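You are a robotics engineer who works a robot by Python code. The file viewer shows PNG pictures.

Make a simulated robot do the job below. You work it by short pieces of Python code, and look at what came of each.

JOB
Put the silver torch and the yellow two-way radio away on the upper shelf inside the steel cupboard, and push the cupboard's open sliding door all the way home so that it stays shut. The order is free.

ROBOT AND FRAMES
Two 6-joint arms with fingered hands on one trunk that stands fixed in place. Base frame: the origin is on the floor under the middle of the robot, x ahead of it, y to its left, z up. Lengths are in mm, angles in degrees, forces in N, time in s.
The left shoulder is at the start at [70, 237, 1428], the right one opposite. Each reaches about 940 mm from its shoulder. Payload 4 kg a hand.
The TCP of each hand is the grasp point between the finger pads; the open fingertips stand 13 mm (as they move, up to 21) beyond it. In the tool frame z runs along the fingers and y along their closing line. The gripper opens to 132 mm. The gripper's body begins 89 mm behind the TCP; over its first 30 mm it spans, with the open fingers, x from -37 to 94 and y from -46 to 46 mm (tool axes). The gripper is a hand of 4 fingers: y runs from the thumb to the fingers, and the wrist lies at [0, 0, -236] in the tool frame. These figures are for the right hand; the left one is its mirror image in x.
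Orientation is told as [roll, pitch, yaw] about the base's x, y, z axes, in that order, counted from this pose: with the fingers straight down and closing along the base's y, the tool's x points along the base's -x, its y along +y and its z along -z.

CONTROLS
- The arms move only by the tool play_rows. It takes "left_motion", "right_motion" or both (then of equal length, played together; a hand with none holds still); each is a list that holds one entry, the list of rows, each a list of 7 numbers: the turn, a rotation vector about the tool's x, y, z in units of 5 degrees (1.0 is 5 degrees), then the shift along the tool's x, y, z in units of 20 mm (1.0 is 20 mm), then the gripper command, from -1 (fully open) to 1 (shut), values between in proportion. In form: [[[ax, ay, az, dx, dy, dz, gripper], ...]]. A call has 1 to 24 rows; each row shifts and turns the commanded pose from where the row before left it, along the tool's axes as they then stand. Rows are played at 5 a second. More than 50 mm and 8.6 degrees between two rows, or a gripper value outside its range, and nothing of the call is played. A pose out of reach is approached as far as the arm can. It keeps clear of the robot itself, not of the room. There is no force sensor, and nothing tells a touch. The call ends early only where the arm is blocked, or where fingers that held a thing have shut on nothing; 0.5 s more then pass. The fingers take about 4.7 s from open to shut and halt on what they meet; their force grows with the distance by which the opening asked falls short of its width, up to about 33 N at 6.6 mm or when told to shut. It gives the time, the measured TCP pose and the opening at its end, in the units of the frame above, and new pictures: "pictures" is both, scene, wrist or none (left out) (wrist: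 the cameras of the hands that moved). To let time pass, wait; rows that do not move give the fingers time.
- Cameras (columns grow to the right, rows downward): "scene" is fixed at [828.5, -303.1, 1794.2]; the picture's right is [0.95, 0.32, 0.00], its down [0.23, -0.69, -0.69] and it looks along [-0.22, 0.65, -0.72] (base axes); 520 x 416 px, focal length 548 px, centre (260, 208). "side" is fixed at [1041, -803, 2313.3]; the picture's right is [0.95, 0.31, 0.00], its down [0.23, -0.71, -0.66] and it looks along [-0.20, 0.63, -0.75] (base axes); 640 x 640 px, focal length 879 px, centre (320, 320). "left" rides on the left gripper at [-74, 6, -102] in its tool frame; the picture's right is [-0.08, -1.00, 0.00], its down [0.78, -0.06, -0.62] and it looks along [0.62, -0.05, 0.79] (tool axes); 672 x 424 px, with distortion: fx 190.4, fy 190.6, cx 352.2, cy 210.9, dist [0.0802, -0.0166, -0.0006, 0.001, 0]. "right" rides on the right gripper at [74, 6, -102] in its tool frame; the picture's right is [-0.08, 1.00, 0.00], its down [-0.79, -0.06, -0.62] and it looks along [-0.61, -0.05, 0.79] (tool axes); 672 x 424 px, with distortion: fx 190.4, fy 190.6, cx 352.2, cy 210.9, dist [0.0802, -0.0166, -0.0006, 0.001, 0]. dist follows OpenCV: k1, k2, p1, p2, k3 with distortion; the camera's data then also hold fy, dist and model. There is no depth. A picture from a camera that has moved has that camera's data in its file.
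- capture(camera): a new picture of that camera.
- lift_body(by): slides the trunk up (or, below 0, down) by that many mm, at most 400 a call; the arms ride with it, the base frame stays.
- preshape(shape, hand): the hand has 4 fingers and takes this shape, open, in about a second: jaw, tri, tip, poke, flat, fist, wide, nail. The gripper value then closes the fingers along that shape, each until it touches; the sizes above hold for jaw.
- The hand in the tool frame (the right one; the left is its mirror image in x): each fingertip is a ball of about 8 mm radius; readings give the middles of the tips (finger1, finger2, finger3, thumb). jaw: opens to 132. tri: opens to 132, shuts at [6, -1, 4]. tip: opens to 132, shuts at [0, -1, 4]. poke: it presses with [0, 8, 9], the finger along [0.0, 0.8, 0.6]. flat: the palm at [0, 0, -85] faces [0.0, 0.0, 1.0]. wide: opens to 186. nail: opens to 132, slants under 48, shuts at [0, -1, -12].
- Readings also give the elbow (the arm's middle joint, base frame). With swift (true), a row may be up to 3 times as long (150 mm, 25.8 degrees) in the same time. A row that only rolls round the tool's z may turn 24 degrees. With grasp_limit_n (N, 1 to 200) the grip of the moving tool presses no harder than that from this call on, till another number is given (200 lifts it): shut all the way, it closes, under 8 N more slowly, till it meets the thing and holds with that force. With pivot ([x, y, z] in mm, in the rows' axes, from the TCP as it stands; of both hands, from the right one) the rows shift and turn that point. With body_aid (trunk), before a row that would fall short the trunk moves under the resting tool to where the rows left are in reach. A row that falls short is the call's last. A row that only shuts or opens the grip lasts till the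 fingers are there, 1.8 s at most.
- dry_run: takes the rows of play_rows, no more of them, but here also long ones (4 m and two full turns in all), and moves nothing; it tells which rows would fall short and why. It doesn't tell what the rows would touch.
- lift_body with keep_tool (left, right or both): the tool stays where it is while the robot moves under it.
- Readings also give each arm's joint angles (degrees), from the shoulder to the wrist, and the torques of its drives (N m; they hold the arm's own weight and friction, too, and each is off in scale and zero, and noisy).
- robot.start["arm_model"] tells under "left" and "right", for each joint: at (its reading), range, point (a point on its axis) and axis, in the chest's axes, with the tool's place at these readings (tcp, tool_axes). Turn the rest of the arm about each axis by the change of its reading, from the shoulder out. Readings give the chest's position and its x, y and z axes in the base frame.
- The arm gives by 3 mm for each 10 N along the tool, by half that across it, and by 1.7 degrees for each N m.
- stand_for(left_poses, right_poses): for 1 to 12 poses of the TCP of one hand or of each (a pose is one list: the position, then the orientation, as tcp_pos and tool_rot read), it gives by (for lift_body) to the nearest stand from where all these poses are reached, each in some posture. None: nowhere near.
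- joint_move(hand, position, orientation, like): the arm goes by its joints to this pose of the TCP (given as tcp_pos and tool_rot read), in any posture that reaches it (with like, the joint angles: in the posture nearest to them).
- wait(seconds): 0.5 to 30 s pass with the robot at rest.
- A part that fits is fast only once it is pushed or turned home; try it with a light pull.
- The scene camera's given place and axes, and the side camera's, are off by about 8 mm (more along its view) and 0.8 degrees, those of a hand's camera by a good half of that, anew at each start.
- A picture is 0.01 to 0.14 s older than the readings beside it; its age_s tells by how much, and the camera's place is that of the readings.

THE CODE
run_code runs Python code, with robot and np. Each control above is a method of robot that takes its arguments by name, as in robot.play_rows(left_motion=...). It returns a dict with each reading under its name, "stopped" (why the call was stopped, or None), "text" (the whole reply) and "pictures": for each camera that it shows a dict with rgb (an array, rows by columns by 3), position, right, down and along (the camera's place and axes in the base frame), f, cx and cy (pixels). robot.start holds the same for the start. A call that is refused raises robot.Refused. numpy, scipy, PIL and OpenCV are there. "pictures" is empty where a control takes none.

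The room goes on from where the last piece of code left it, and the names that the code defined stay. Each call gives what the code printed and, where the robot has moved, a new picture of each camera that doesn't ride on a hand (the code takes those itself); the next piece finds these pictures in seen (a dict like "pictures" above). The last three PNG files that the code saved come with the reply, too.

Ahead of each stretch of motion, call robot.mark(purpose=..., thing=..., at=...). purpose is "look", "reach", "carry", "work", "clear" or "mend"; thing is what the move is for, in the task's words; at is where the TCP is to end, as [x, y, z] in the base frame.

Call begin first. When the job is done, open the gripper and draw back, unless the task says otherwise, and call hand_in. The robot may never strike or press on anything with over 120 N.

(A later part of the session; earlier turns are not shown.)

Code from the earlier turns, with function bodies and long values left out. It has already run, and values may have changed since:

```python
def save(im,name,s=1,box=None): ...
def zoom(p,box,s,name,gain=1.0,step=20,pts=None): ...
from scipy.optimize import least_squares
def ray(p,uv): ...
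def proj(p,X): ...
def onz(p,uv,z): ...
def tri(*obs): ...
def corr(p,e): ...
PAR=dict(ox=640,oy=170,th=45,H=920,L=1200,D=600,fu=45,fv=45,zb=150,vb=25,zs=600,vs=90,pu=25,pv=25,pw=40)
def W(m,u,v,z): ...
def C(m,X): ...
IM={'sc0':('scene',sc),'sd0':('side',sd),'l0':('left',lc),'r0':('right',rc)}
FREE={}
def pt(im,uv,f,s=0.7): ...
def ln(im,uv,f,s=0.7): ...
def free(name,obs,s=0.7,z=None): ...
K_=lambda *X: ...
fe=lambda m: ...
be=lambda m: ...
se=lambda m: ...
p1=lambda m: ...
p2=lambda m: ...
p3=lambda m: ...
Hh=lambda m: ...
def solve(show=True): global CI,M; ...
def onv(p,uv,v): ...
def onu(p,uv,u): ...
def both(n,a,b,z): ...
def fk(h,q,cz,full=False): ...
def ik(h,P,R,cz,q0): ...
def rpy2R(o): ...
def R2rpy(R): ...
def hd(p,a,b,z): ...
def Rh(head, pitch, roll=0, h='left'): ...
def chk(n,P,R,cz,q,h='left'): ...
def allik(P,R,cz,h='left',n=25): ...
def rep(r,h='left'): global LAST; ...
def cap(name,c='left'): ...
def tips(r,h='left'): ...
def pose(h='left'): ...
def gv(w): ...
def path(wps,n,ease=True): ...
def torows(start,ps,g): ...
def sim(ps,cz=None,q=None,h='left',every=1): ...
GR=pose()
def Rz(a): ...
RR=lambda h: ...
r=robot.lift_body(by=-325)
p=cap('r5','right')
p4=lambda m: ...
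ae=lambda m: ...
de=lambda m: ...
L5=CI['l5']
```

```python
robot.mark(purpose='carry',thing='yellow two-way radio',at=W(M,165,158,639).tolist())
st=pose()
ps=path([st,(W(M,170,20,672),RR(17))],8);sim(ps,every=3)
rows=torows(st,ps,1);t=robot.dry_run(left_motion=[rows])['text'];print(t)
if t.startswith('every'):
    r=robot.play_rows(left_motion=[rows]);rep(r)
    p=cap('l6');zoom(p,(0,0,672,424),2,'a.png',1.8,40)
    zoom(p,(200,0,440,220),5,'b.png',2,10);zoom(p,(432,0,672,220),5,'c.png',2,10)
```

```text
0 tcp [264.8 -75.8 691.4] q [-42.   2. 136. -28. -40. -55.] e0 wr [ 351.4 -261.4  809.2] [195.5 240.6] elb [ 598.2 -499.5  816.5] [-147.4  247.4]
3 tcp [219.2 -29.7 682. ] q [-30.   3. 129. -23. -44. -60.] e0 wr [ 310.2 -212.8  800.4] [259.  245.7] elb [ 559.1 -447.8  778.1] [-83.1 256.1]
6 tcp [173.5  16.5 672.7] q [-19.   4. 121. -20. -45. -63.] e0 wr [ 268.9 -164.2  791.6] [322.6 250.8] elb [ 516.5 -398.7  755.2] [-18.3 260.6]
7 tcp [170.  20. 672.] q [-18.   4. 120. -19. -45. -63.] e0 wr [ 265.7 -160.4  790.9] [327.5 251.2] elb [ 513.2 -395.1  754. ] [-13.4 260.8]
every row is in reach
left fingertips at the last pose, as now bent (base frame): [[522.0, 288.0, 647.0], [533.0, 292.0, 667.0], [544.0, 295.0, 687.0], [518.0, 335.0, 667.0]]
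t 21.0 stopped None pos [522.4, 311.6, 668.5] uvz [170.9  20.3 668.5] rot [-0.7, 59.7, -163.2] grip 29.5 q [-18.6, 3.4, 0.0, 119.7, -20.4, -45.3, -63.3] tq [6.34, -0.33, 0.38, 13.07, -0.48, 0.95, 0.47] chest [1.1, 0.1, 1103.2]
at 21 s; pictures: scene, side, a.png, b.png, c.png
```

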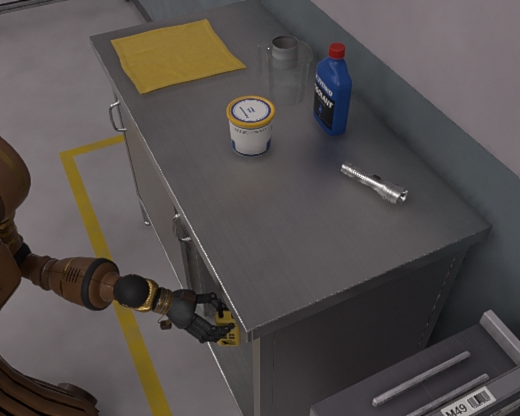

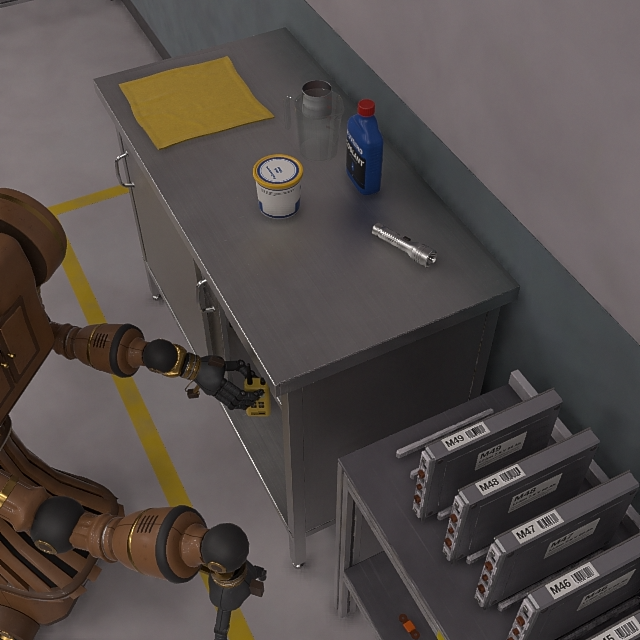

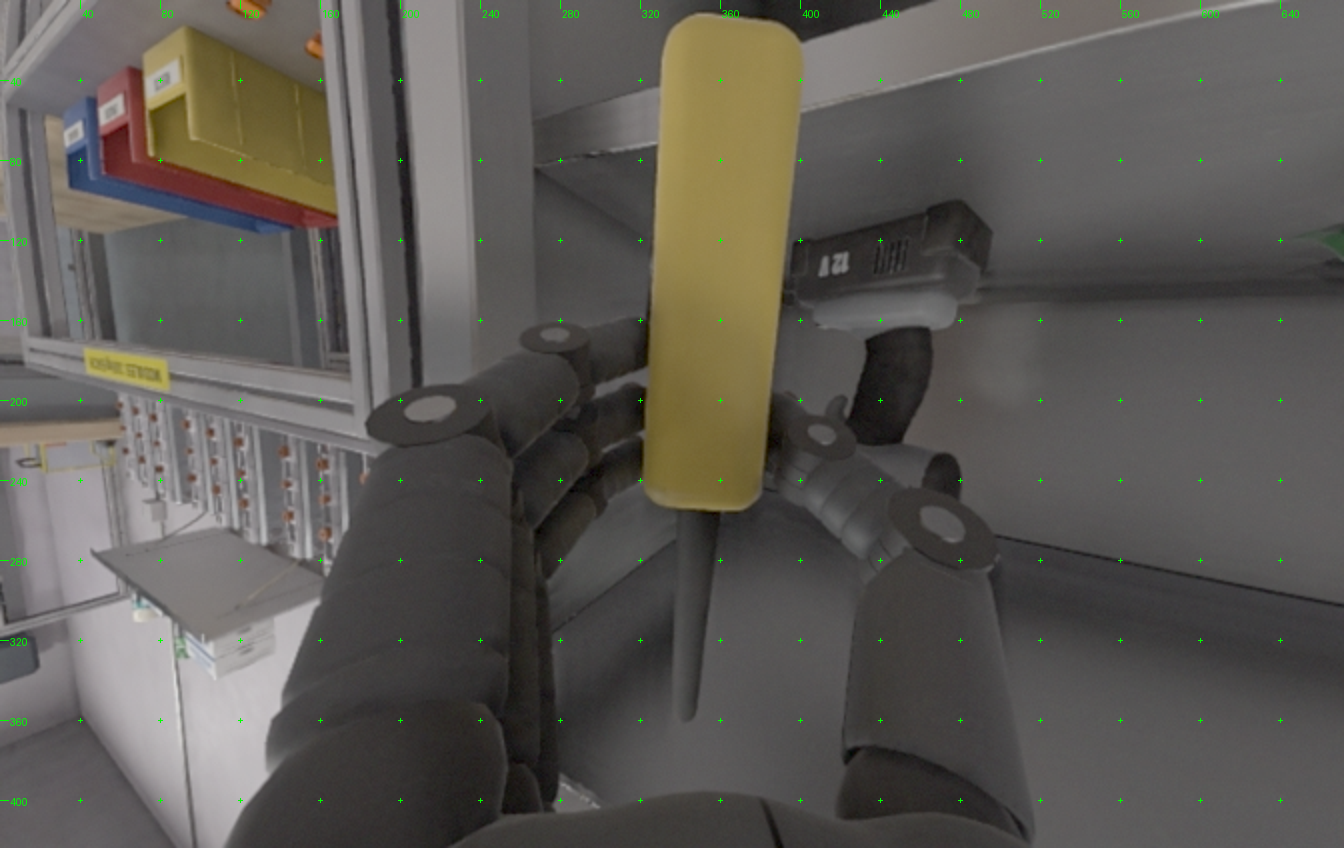

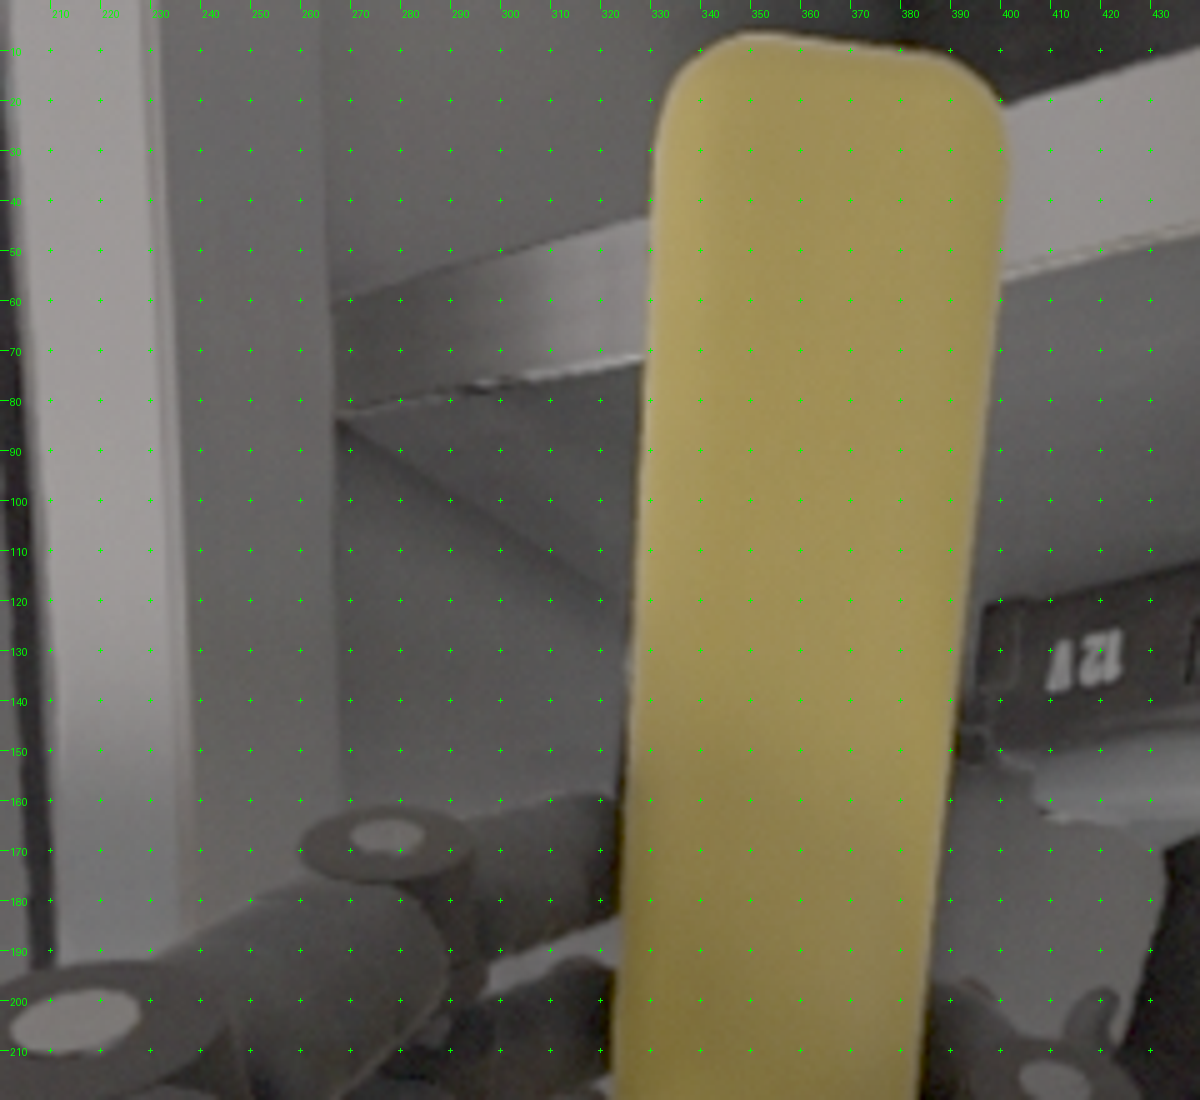

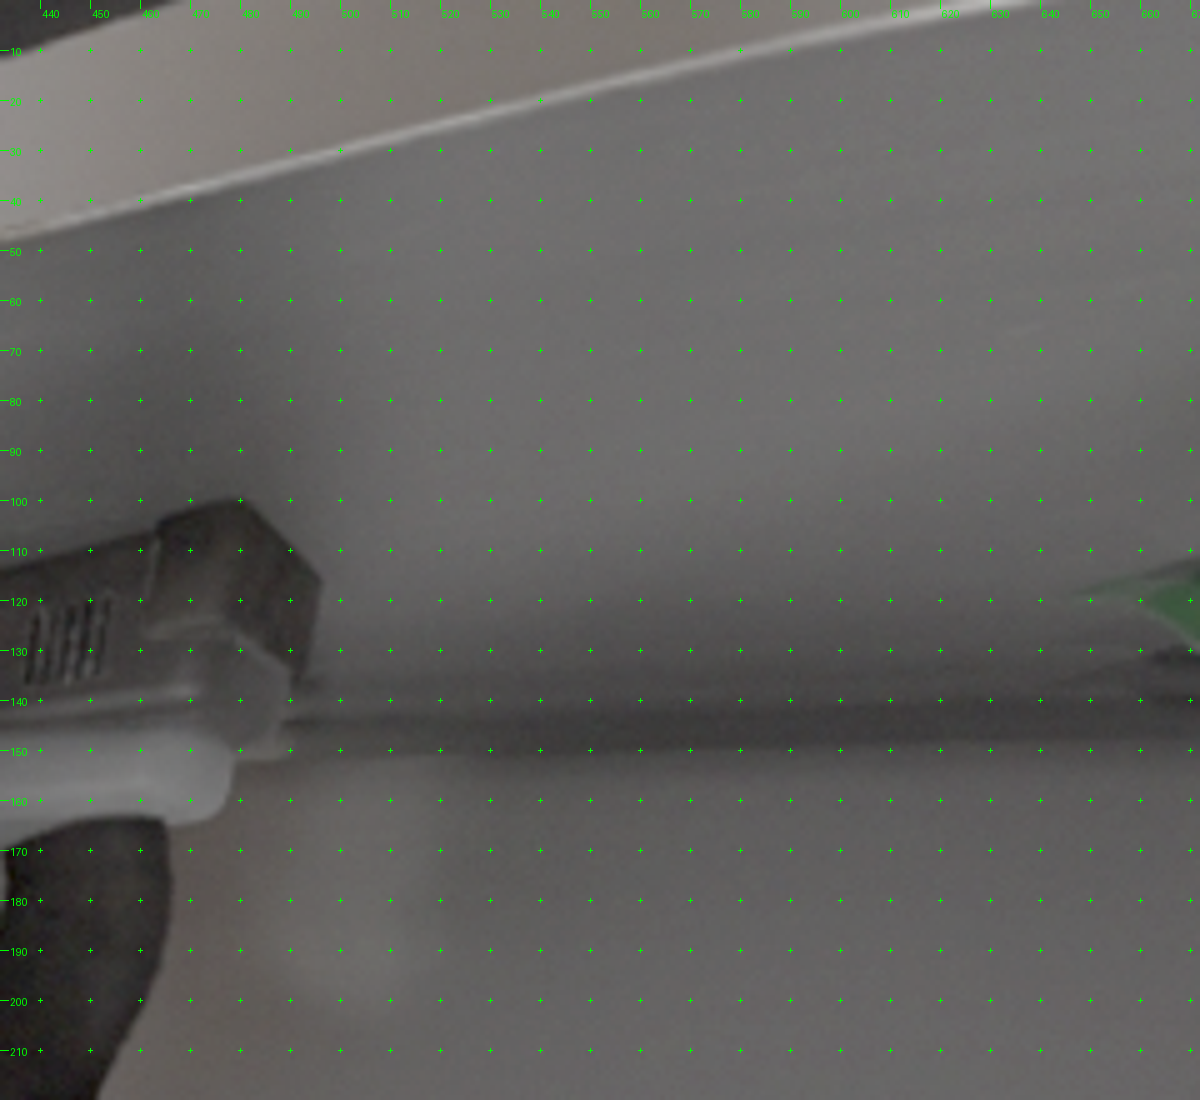

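```python
for uv in [(270,82.5),(310,75),(402,54.3),(460,40),(540,20),(620,2)]: ln('l6',uv,se,0.7)
for uv in [(203,5),(208.5,100),(212,185)]: ln('l6',uv,p1,1)
for uv in [(230,5),(235,100),(237.5,175)]: ln('l6',uv,p2,1.5)
for uv in [(264.3,10),(267,100),(267.7,155)]: ln('l6',uv,p4,1)
Zs=lambda m:m['zs']+1
free('dr1',[('l5',(402,118)),('l6',(479.5,99.7))],1,z=Zs);free('dr2',[('l5',(420,127)),('l6',(496.3,116))],1,z=Zs)
solve()
L6=CI['l6']
for n,uv in dict(d0=(396.5,121),d1=(463,105),hid1=(330,71),hid2=(400,55),side=(320,117)).items(): print(n,C(M,onz(L6,uv,M['zs'])))
print('cam',C(M,L6['position']),'drill rear',onv(L6,(480,238),245),'bag',C(M,tri((CI['l5'],(512,124)),(L6,(672,112)))[0]),C(M,onz(L6,(647,119),M['zs']+20)))
# in-hand tilt of the radio from its silhouette
def sil(im):
    a=IM[im][1]['rgb'].astype(float);m=(a[...,0]-a[...,2])/(a[...,0]+a[...,2]+1)
    o=[]
    for y in (50,235):
        xs=np.where(m[y-2:y+3,300:420].mean(0)>0.22)[0]+300;o.append((xs.min(),xs.max()))
    ys=np.where(m[:,358:366].mean(1)>0.22)[0];return o,ys.min(),ys.max()
for k in ['l2','l3','l4','l5','l6']: print(k,sil(k))
```

```text
{'scene': [-0.33, -0.6, -0.15, -4.19, 4.21, -14.38], 'side': [-0.5, -0.04, 0.13, 0.15, 3.78, 9.83], 'left': [-0.12, 0.07, -0.37, -0.24, -2.78, 5.13], 'right': [-0.11, -0.2, 0.21, 0.6, 2.08, 8.59]}
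ox=628.5±1.2, oy=176.4±1.1, th=44.8±0.1, H=899.7±1.2, L=1198.0±2.4, D=593.2±1.6, fu=26.3±2.8, fv=43.1±2.9, zb=197.1±5.8, vb=25.0±1.0, zs=546.9±1.7, vs=85.8±2.1, pu=12.1±1.3, pv=29.8±0.8, pw=34.3±0.4, za=858.6±1.3, du=483.0±3.0, dv=50.7±3.4
cart [770.2 150.  735.7] uvz [-118.6   81.8  735.7]
lid [451.5 699.9 992.5] uvz [496.  243.7 992.5]
c1 [ 325.4 1011.5  901.7] uvz [806.  374.  901.7]
c2 [ 90.5 791.9 901.7] uvz [815.9  52.6 901.7]
c3 [-135.6 1021.6  901.7] uvz [1138.2   54.2  901.7]
ant [ 578.3  632.9 1084.8] uvz [ 359.1  286.3 1084.8]
cap [ 621.9  827.  1127.4] uvz [ 466.   454.1 1127.4]
antb [ 578.8  632.7 1016.9] uvz [ 358.6  286.5 1016.9]
tail [699.9 659.8 917.2] uvz [292.4 391.5 917.2]
sw [781.3 629.3 937.5] uvz [213.4 427.7 937.5]
head [846.6 587.7 927.7] uvz [137.9 444.7 927.7]
dr1 [595.9 485.7 547.9] uvz [242.4 194.9 547.9]
dr2 [621.7 550.7 547.9] uvz [270.2 259.1 547.9]
rms 0.5583470836945443
bad ln ('l5', array([390., 398.])) -2.069890538668157
d0 [136.6 240.1 546.9]
d1 [226.6 206.1 546.9]
hid1 [105.5  85.7 546.9]
hid2 [172.8  85.5 546.9]
side [ 20.2 191.7 546.9]
cam [220.2 -90.2 653.1] drill rear [274.2 245.  719.5] bag [424.6 268.6 553.2] [398.6 252.1 566.9]
l2 ([(np.int64(331), np.int64(399)), (np.int64(323), np.int64(379))], np.int64(0), np.int64(259))
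l3 ([(np.int64(330), np.int64(398)), (np.int64(300), np.int64(376))], np.int64(0), np.int64(254))
l4 ([(np.int64(331), np.int64(400)), (np.int64(300), np.int64(378))], np.int64(6), np.int64(254))
l5 ([(np.int64(329), np.int64(401)), (np.int64(305), np.int64(381))], np.int64(6), np.int64(256))
l6 ([(np.int64(330), np.int64(399)), (np.int64(300), np.int64(382))], np.int64(6), np.int64(257))
at 21 s; pictures: none, as the robot has not moved
```

```python
PL=W(M,138,158,639)
robot.mark(purpose='carry',thing='yellow two-way radio',at=PL.tolist())
st=pose()
ps=path([st,(W(M,148,115,664),RR(20)),(PL+[0,0,12],RR(21))],8);sim(ps,every=3)
rows=torows(st,ps,1);t=robot.dry_run(left_motion=[rows])['text'];print(t)
if t.startswith('every'):
    r=robot.play_rows(left_motion=[rows]);rep(r)
    p=cap('l7');zoom(p,(0,0,672,424),2,'a.png',1.8,40,pts=proj(CI['l7'],[FREE['dr1'](M),FREE['dr2'](M)]))
    zoom(p,(400,0,672,220),4,'c.png',2,10);print(sil('l7'),proj(CI['l7'],[FREE['dr1'](M),FREE['dr2'](M)]))
```

```text
0 tcp [169.5  25.2 668.5] q [-18.   4. 119. -20. -45. -63.] e0 wr [ 262.5 -156.4  787.7] [332.5 252.2] elb [ 509.9 -391.5  753.3] [ -8.6 261.8]
3 tcp [153.9  90.2 666. ] q [ -8.   9. 110. -18. -47. -59.] e0 wr [241.8 -94.  785. ] [391.4 281.5] elb [ 492.  -325.9  749.2] [ 50.5 295.4]
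6 tcp [139.1 153.2 652.9] q [  1.  12.  97. -16. -44. -57.] e0 wr [222.1 -33.3 771.7] [448.3 310.4] elb [ 465.7 -274.2  753.9] [105.7 313.2]
7 tcp [138. 158. 651.] q [  1.  12.  96. -16. -44. -57.] e0 wr [220.7 -28.7 769.9] [452.5 312.6] elb [ 463.4 -270.7  754.6] [109.9 314. ]
every row is in reach
left fingertips at the last pose, as now bent (base frame): [[644.0, 361.0, 630.0], [655.0, 366.0, 649.0], [666.0, 370.0, 669.0], [638.0, 408.0, 650.0]]
t 23.0 stopped None pos [642.8, 386.4, 652.5] uvz [138.9 158.2 652.5] rot [0.3, 59.7, -159.2] grip 29.5 q [1.3, 12.8, 0.0, 96.8, -15.0, -43.7, -57.4] tq [13.49, 3.61, 0.28, 12.7, -0.55, 0.8, 0.44] chest [1.2, 0.3, 1103.2]
([(np.int64(328), np.int64(401)), (np.int64(300), np.int64(391))], np.int64(0), np.int64(256)) [[593.3  18.1]
 [582.1  77.6]]
at 23 s; pictures: scene, side, a.png, c.png
```

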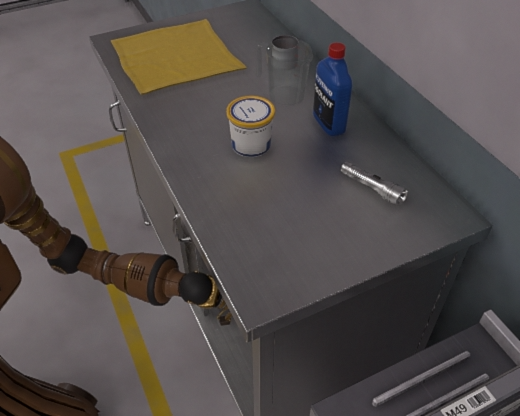

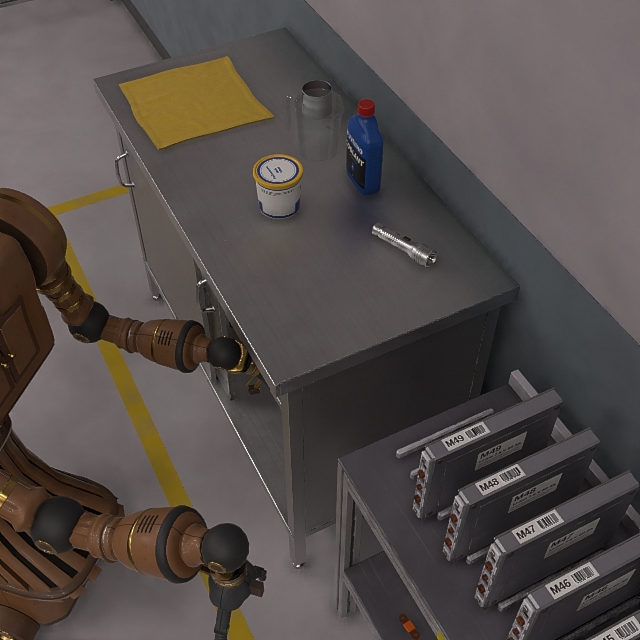

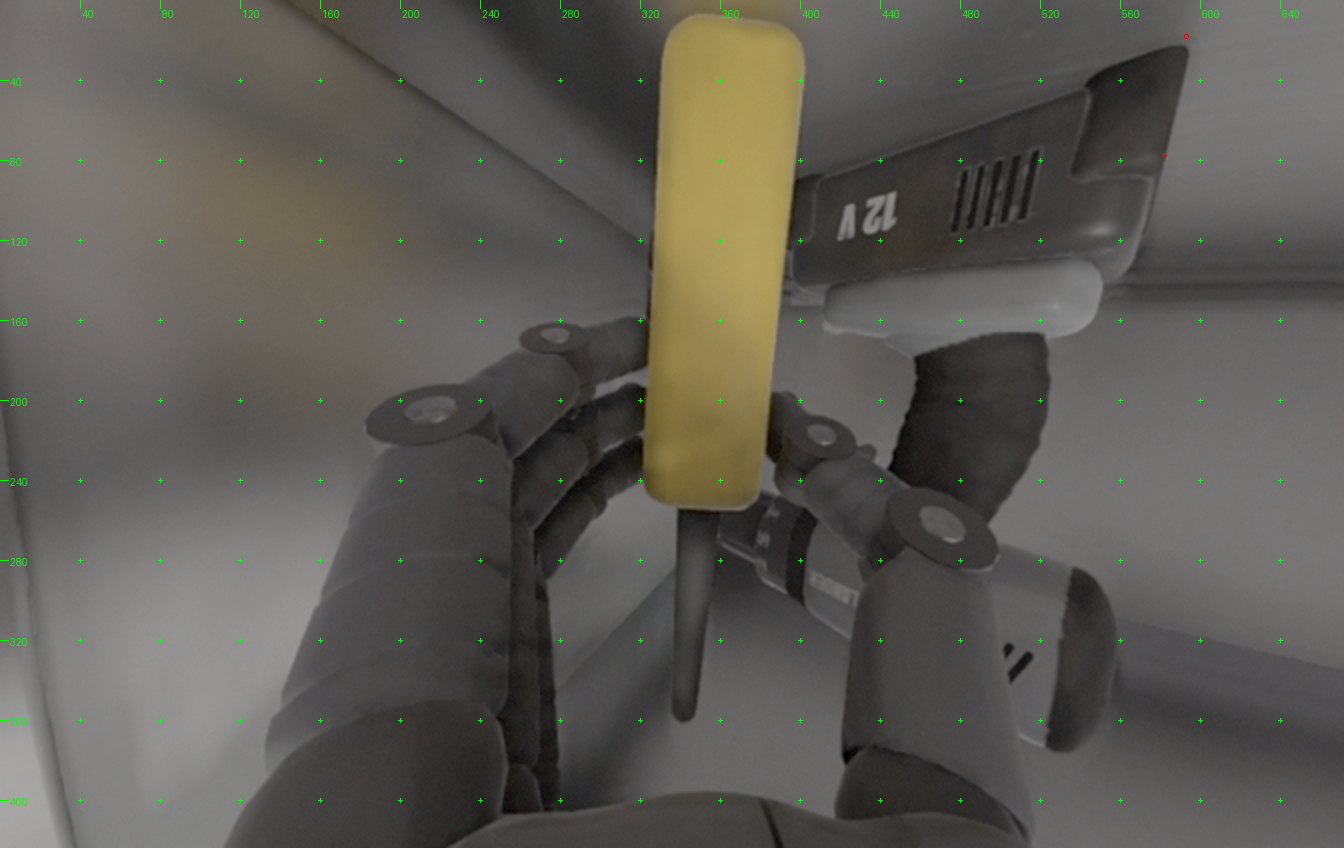

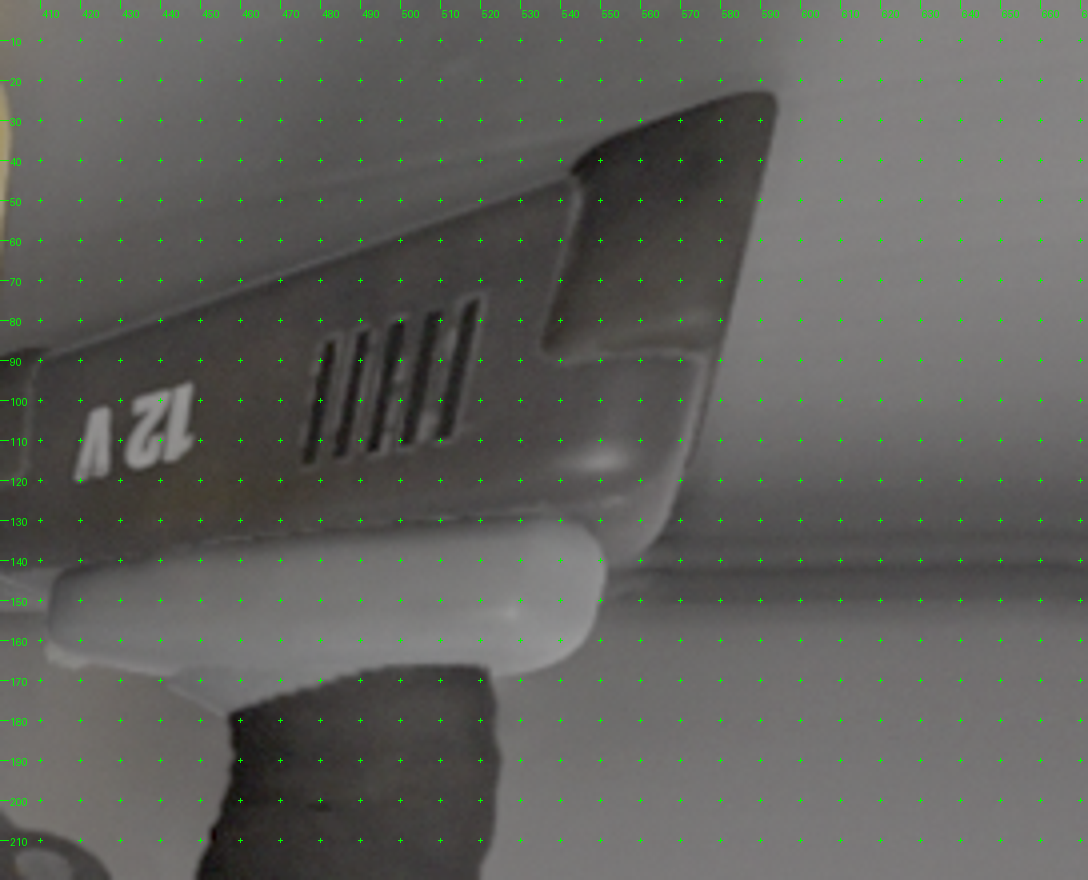

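```python
pt('l7',(590.5,22.7),FREE['dr1'],1.5)
free('dr3',[('l7',(543,43)),('l6',(463,105))],1,z=lambda m:m['zs']+2)
solve(False);print(M['zs'],M['vs'],M['H'],C(M,FREE['dr1'](M)),C(M,tri((CI['l7'],(550,330)),(CI['l6'],(475,245)))[0]))
zt=GR[0][2]-M['H']+M['zs']-0.5;print(zt)
st=pose();ps=path([st,(np.r_[st[0][:2],zt],RR(21))],5)
r=robot.play_rows(left_motion=[torows(st,ps,1)]);rep(r)
p=cap('l8');zoom(p,(0,0,672,424),2,'a.png',1.8,40);print(sil('l8'))
A=np.concatenate([IM[k][1]['rgb'][0:60,320:415] for k in ('l3','l7','l8')],1);save(A,'b.png',5)
```

```text
546.7643262179683 85.97346400174808 899.6367102537413 [242.6 197.7 547.8] [265.3 217.4 724.8]
638.7276159642271
t 24.3 stopped None pos [641.2, 385.7, 638.4] uvz [139.4 156.6 638.4] rot [0.3, 59.6, -158.7] grip 29.5 q [1.3, 12.0, 0.0, 94.7, -16.8, -41.9, -56.0] tq [12.32, 3.49, 0.31, 12.7, -0.58, 0.71, 0.52] chest [1.2, 0.2, 1103.2]
([(np.int64(329), np.int64(400)), (np.int64(315), np.int64(390))], np.int64(0), np.int64(256))
at 24 s; pictures: scene, side, a.png, b.png
```

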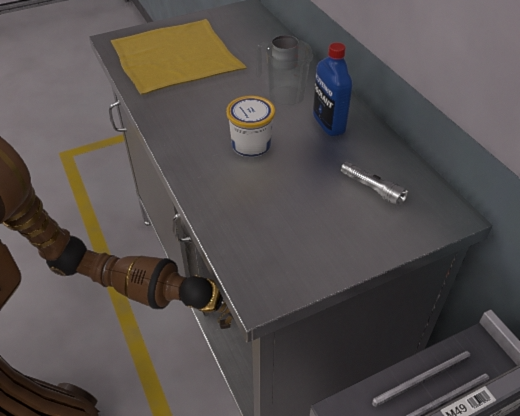

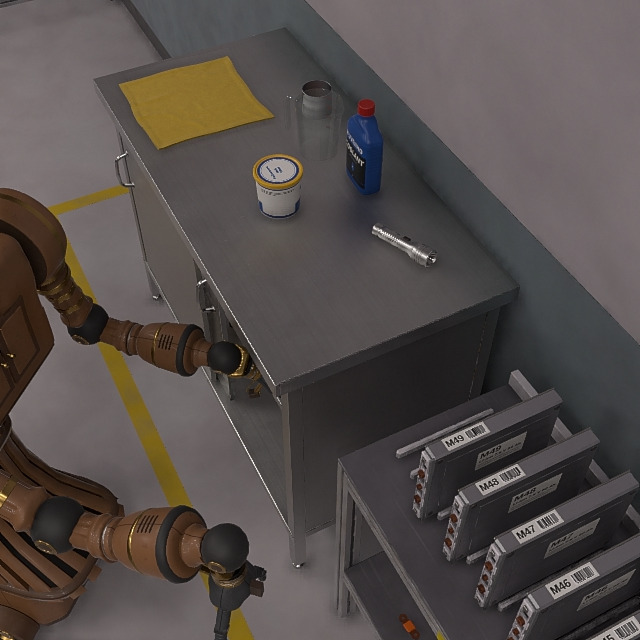

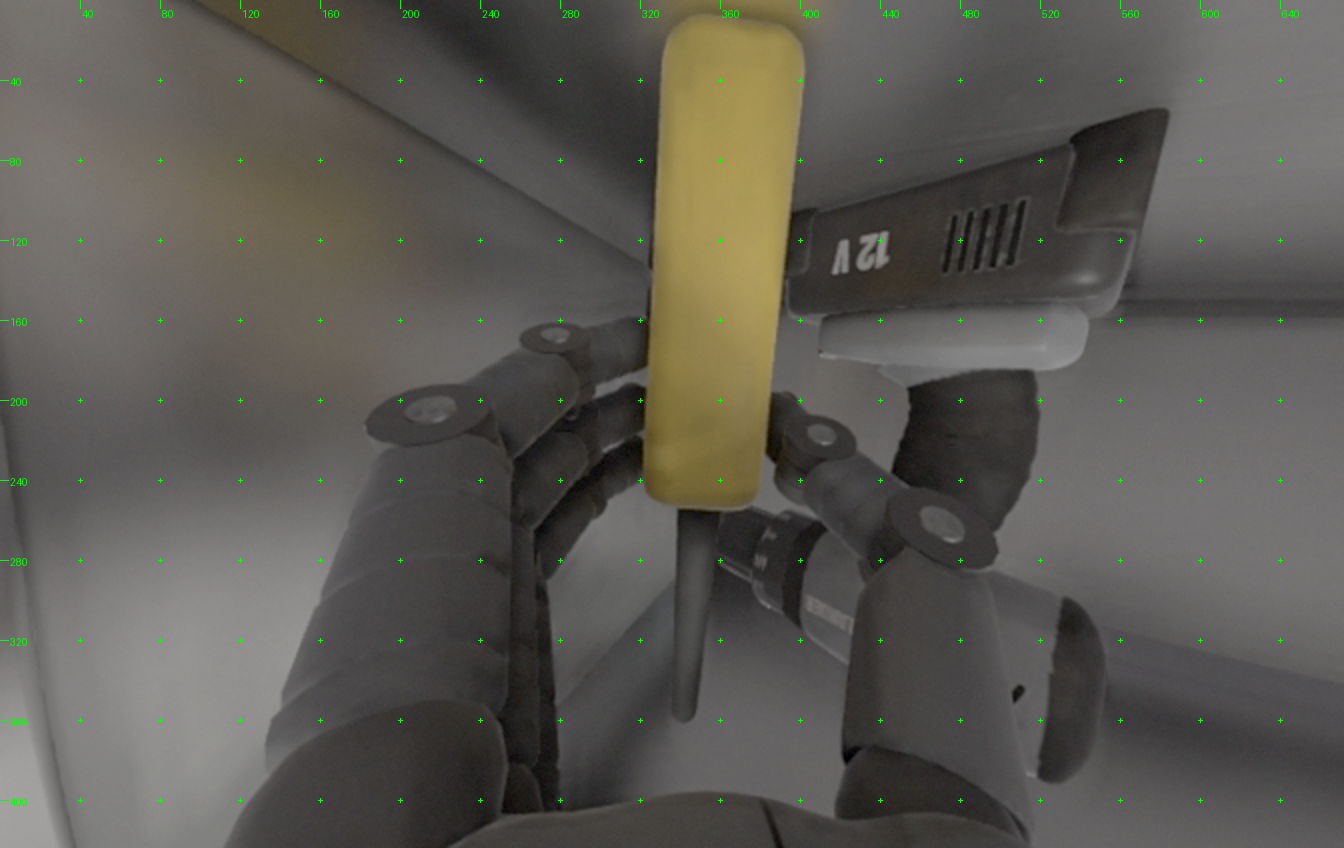

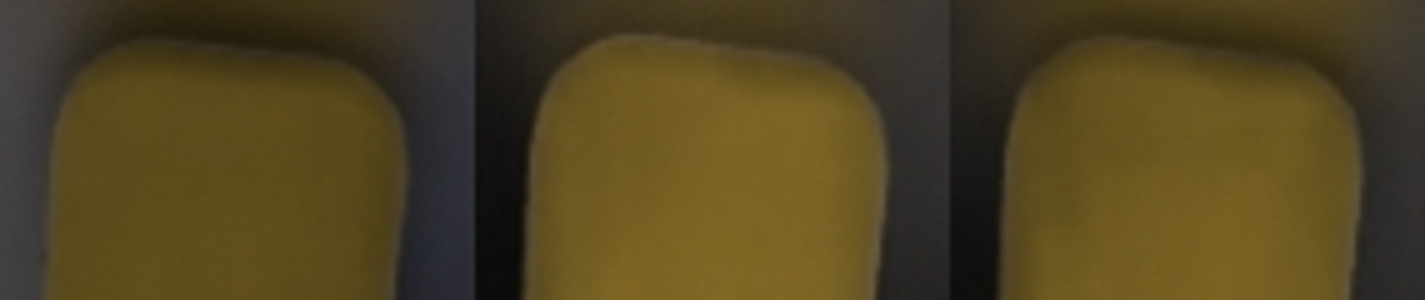

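```python
st=pose()
r=robot.play_rows(left_motion=[torows(st,[(st[0]+[0,0,-2],st[1])],1)]);rep(r)
p=cap('l9');print(sil('l9'))
robot.mark(purpose='clear',thing='yellow two-way radio',at=W(M,250,-70,680).tolist())
r=robot.play_rows(left_motion=[[[0,0,0,0,0,0,gv(64)]]]);rep(r)
p=cap('l10');zoom(p,(0,0,672,424),2,'a.png',1.8,40);print(sil('l10'))
A=np.concatenate([IM[k][1]['rgb'][0:60,320:415] for k in ('l8','l9','l10')],1);save(A,'b.png',5)
```

```text
t 24.8 stopped None pos [641.4, 385.6, 638.2] uvz [139.2 156.7 638.2] rot [0.2, 59.7, -158.8] grip 29.5 q [1.3, 12.0, 0.0, 94.5, -17.0, -41.6, -55.9] tq [11.59, 2.78, 0.25, 10.28, -0.32, 0.27, 0.54] chest [0.7, 0.0, 1103.3]
([(np.int64(329), np.int64(400)), (np.int64(320), np.int64(390))], np.int64(0), np.int64(256))
t 26.2 stopped None pos [643.0, 385.8, 636.9] uvz [138.2 158.  636.9] rot [0.3, 59.7, -158.9] grip 62.9 q [1.3, 11.9, 0.0, 94.3, -17.0, -41.6, -55.9] tq [11.95, 3.71, 0.42, 11.75, -0.44, 0.46, 0.49] chest [1.0, 0.1, 1103.2]
([(np.int64(329), np.int64(400)), (np.int64(322), np.int64(380))], np.int64(0), np.int64(259))
at 26 s; pictures: scene, side, a.png, b.png
```

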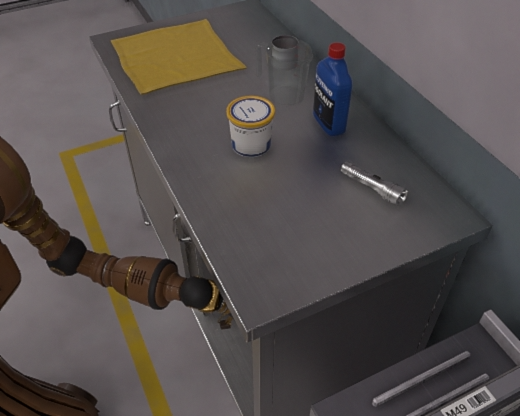

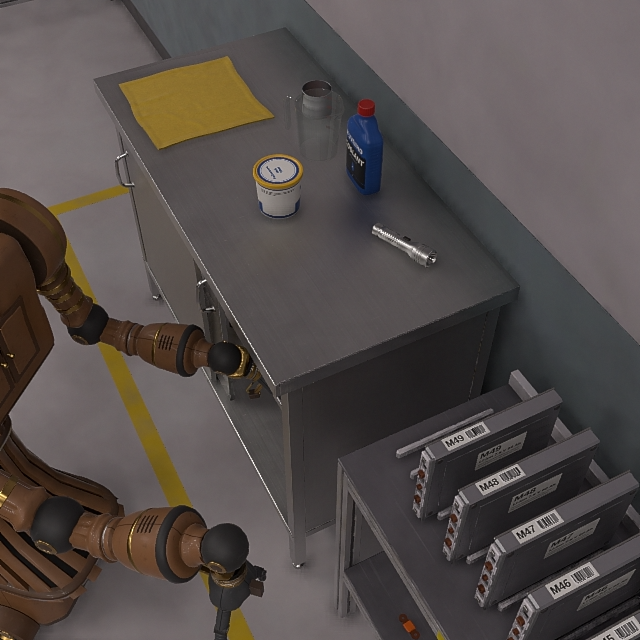

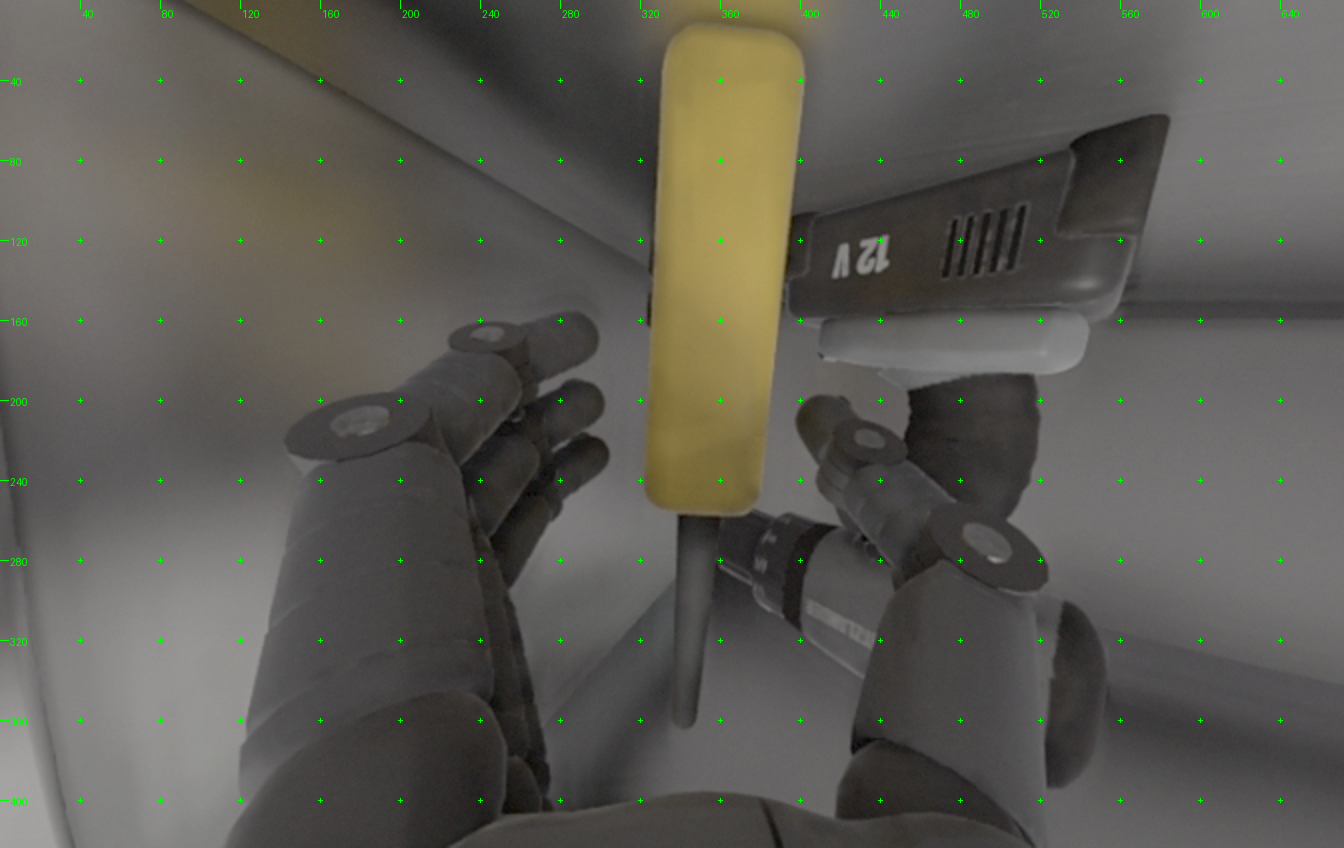

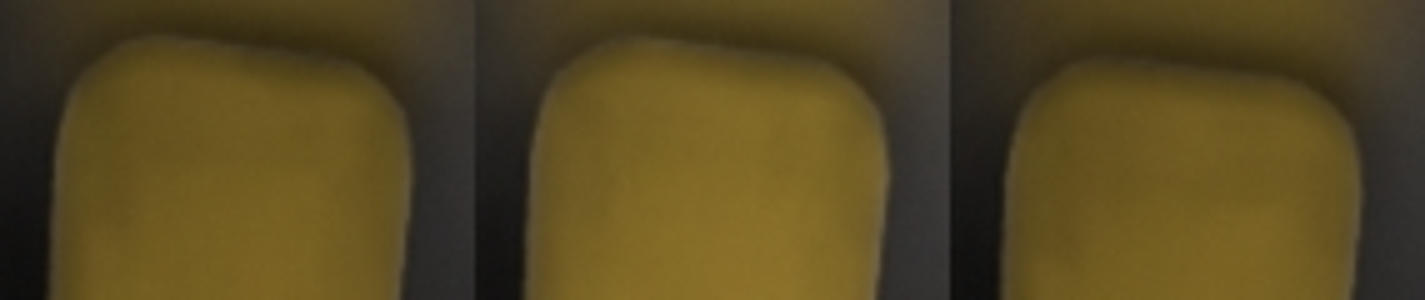

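```python
fr=[robot.capture(camera='scene')['pictures']['scene'] for i in range(3)]
av=dict(fr[0]);av['rgb']=np.mean([f['rgb'] for f in fr],0)
bar=[('l2',(160,96)),('l2',(220,96.7)),('l2',(168,130)),('l2',(220,131)),('l1',(225,72.3)),('l1',(270,72)),('l1',(229,96.5)),('l1',(270,96.5)),('sc0',(355,166.3)),('sc0',(370,174)),('sc0',(354,178.7)),('sc0',(372,188.8)),('sd0',(385,227)),('sd0',(400,235.6)),('sd0',(381,237.8)),('sd0',(402,250.3))]
hed=[('l2',(110,87)),('l2',(140,137.5)),('l1',(190,67)),('l1',(200,103)),('sc0',(392,182.7)),('sc0',(388,201.5)),('sd0',(424,245.5)),('sd0',(416,262))]
def f(x):
    A=np.array([700,x[0],x[1]]);B=np.array([846,x[2],x[3]]);a=(B-A)/np.linalg.norm(B-A);o_=[]
    for L,rr in ((bar,x[4]),(hed,x[5])):
        for i,uv in L:
            o,d=ray(CI[i],uv);n=np.cross(d,a);n/=np.linalg.norm(n);o_.append(abs(n@(o-A))-rr)
    return np.array(o_)
o=least_squares(f,[660,917,588,924,14,21]);print(o.x,o.fun)
TA=np.array([700,*o.x[:2]]);TB=np.array([846,*o.x[2:4]]);ta=(TB-TA)/np.linalg.norm(TB-TA)
print('heading',np.degrees(np.arctan2(ta[1],ta[0])),'slope',np.degrees(np.arcsin(ta[2])))
zoom(av,(330,150,420,215),12,'c.png',1.6,5,pts=proj(CI['sc0'],[TA+ta*s for s in range(0,170,20)]))
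```

```text
[659.7 917.5 585.6 929.2  13.6  20.6] [ 0.2 -0.1  0.6  1.   1.3  0.6 -0.7 -0.2 -0.5  0.4 -0.2 -0.2 -0.3 -0.4 -1.  -0.5 -0.   0.6  0.4  0.1 -0.4  0.1 -0.1 -0.7]
heading -26.905594196750098 slope 4.0661490178598205
at 26 s; pictures: c.png
```

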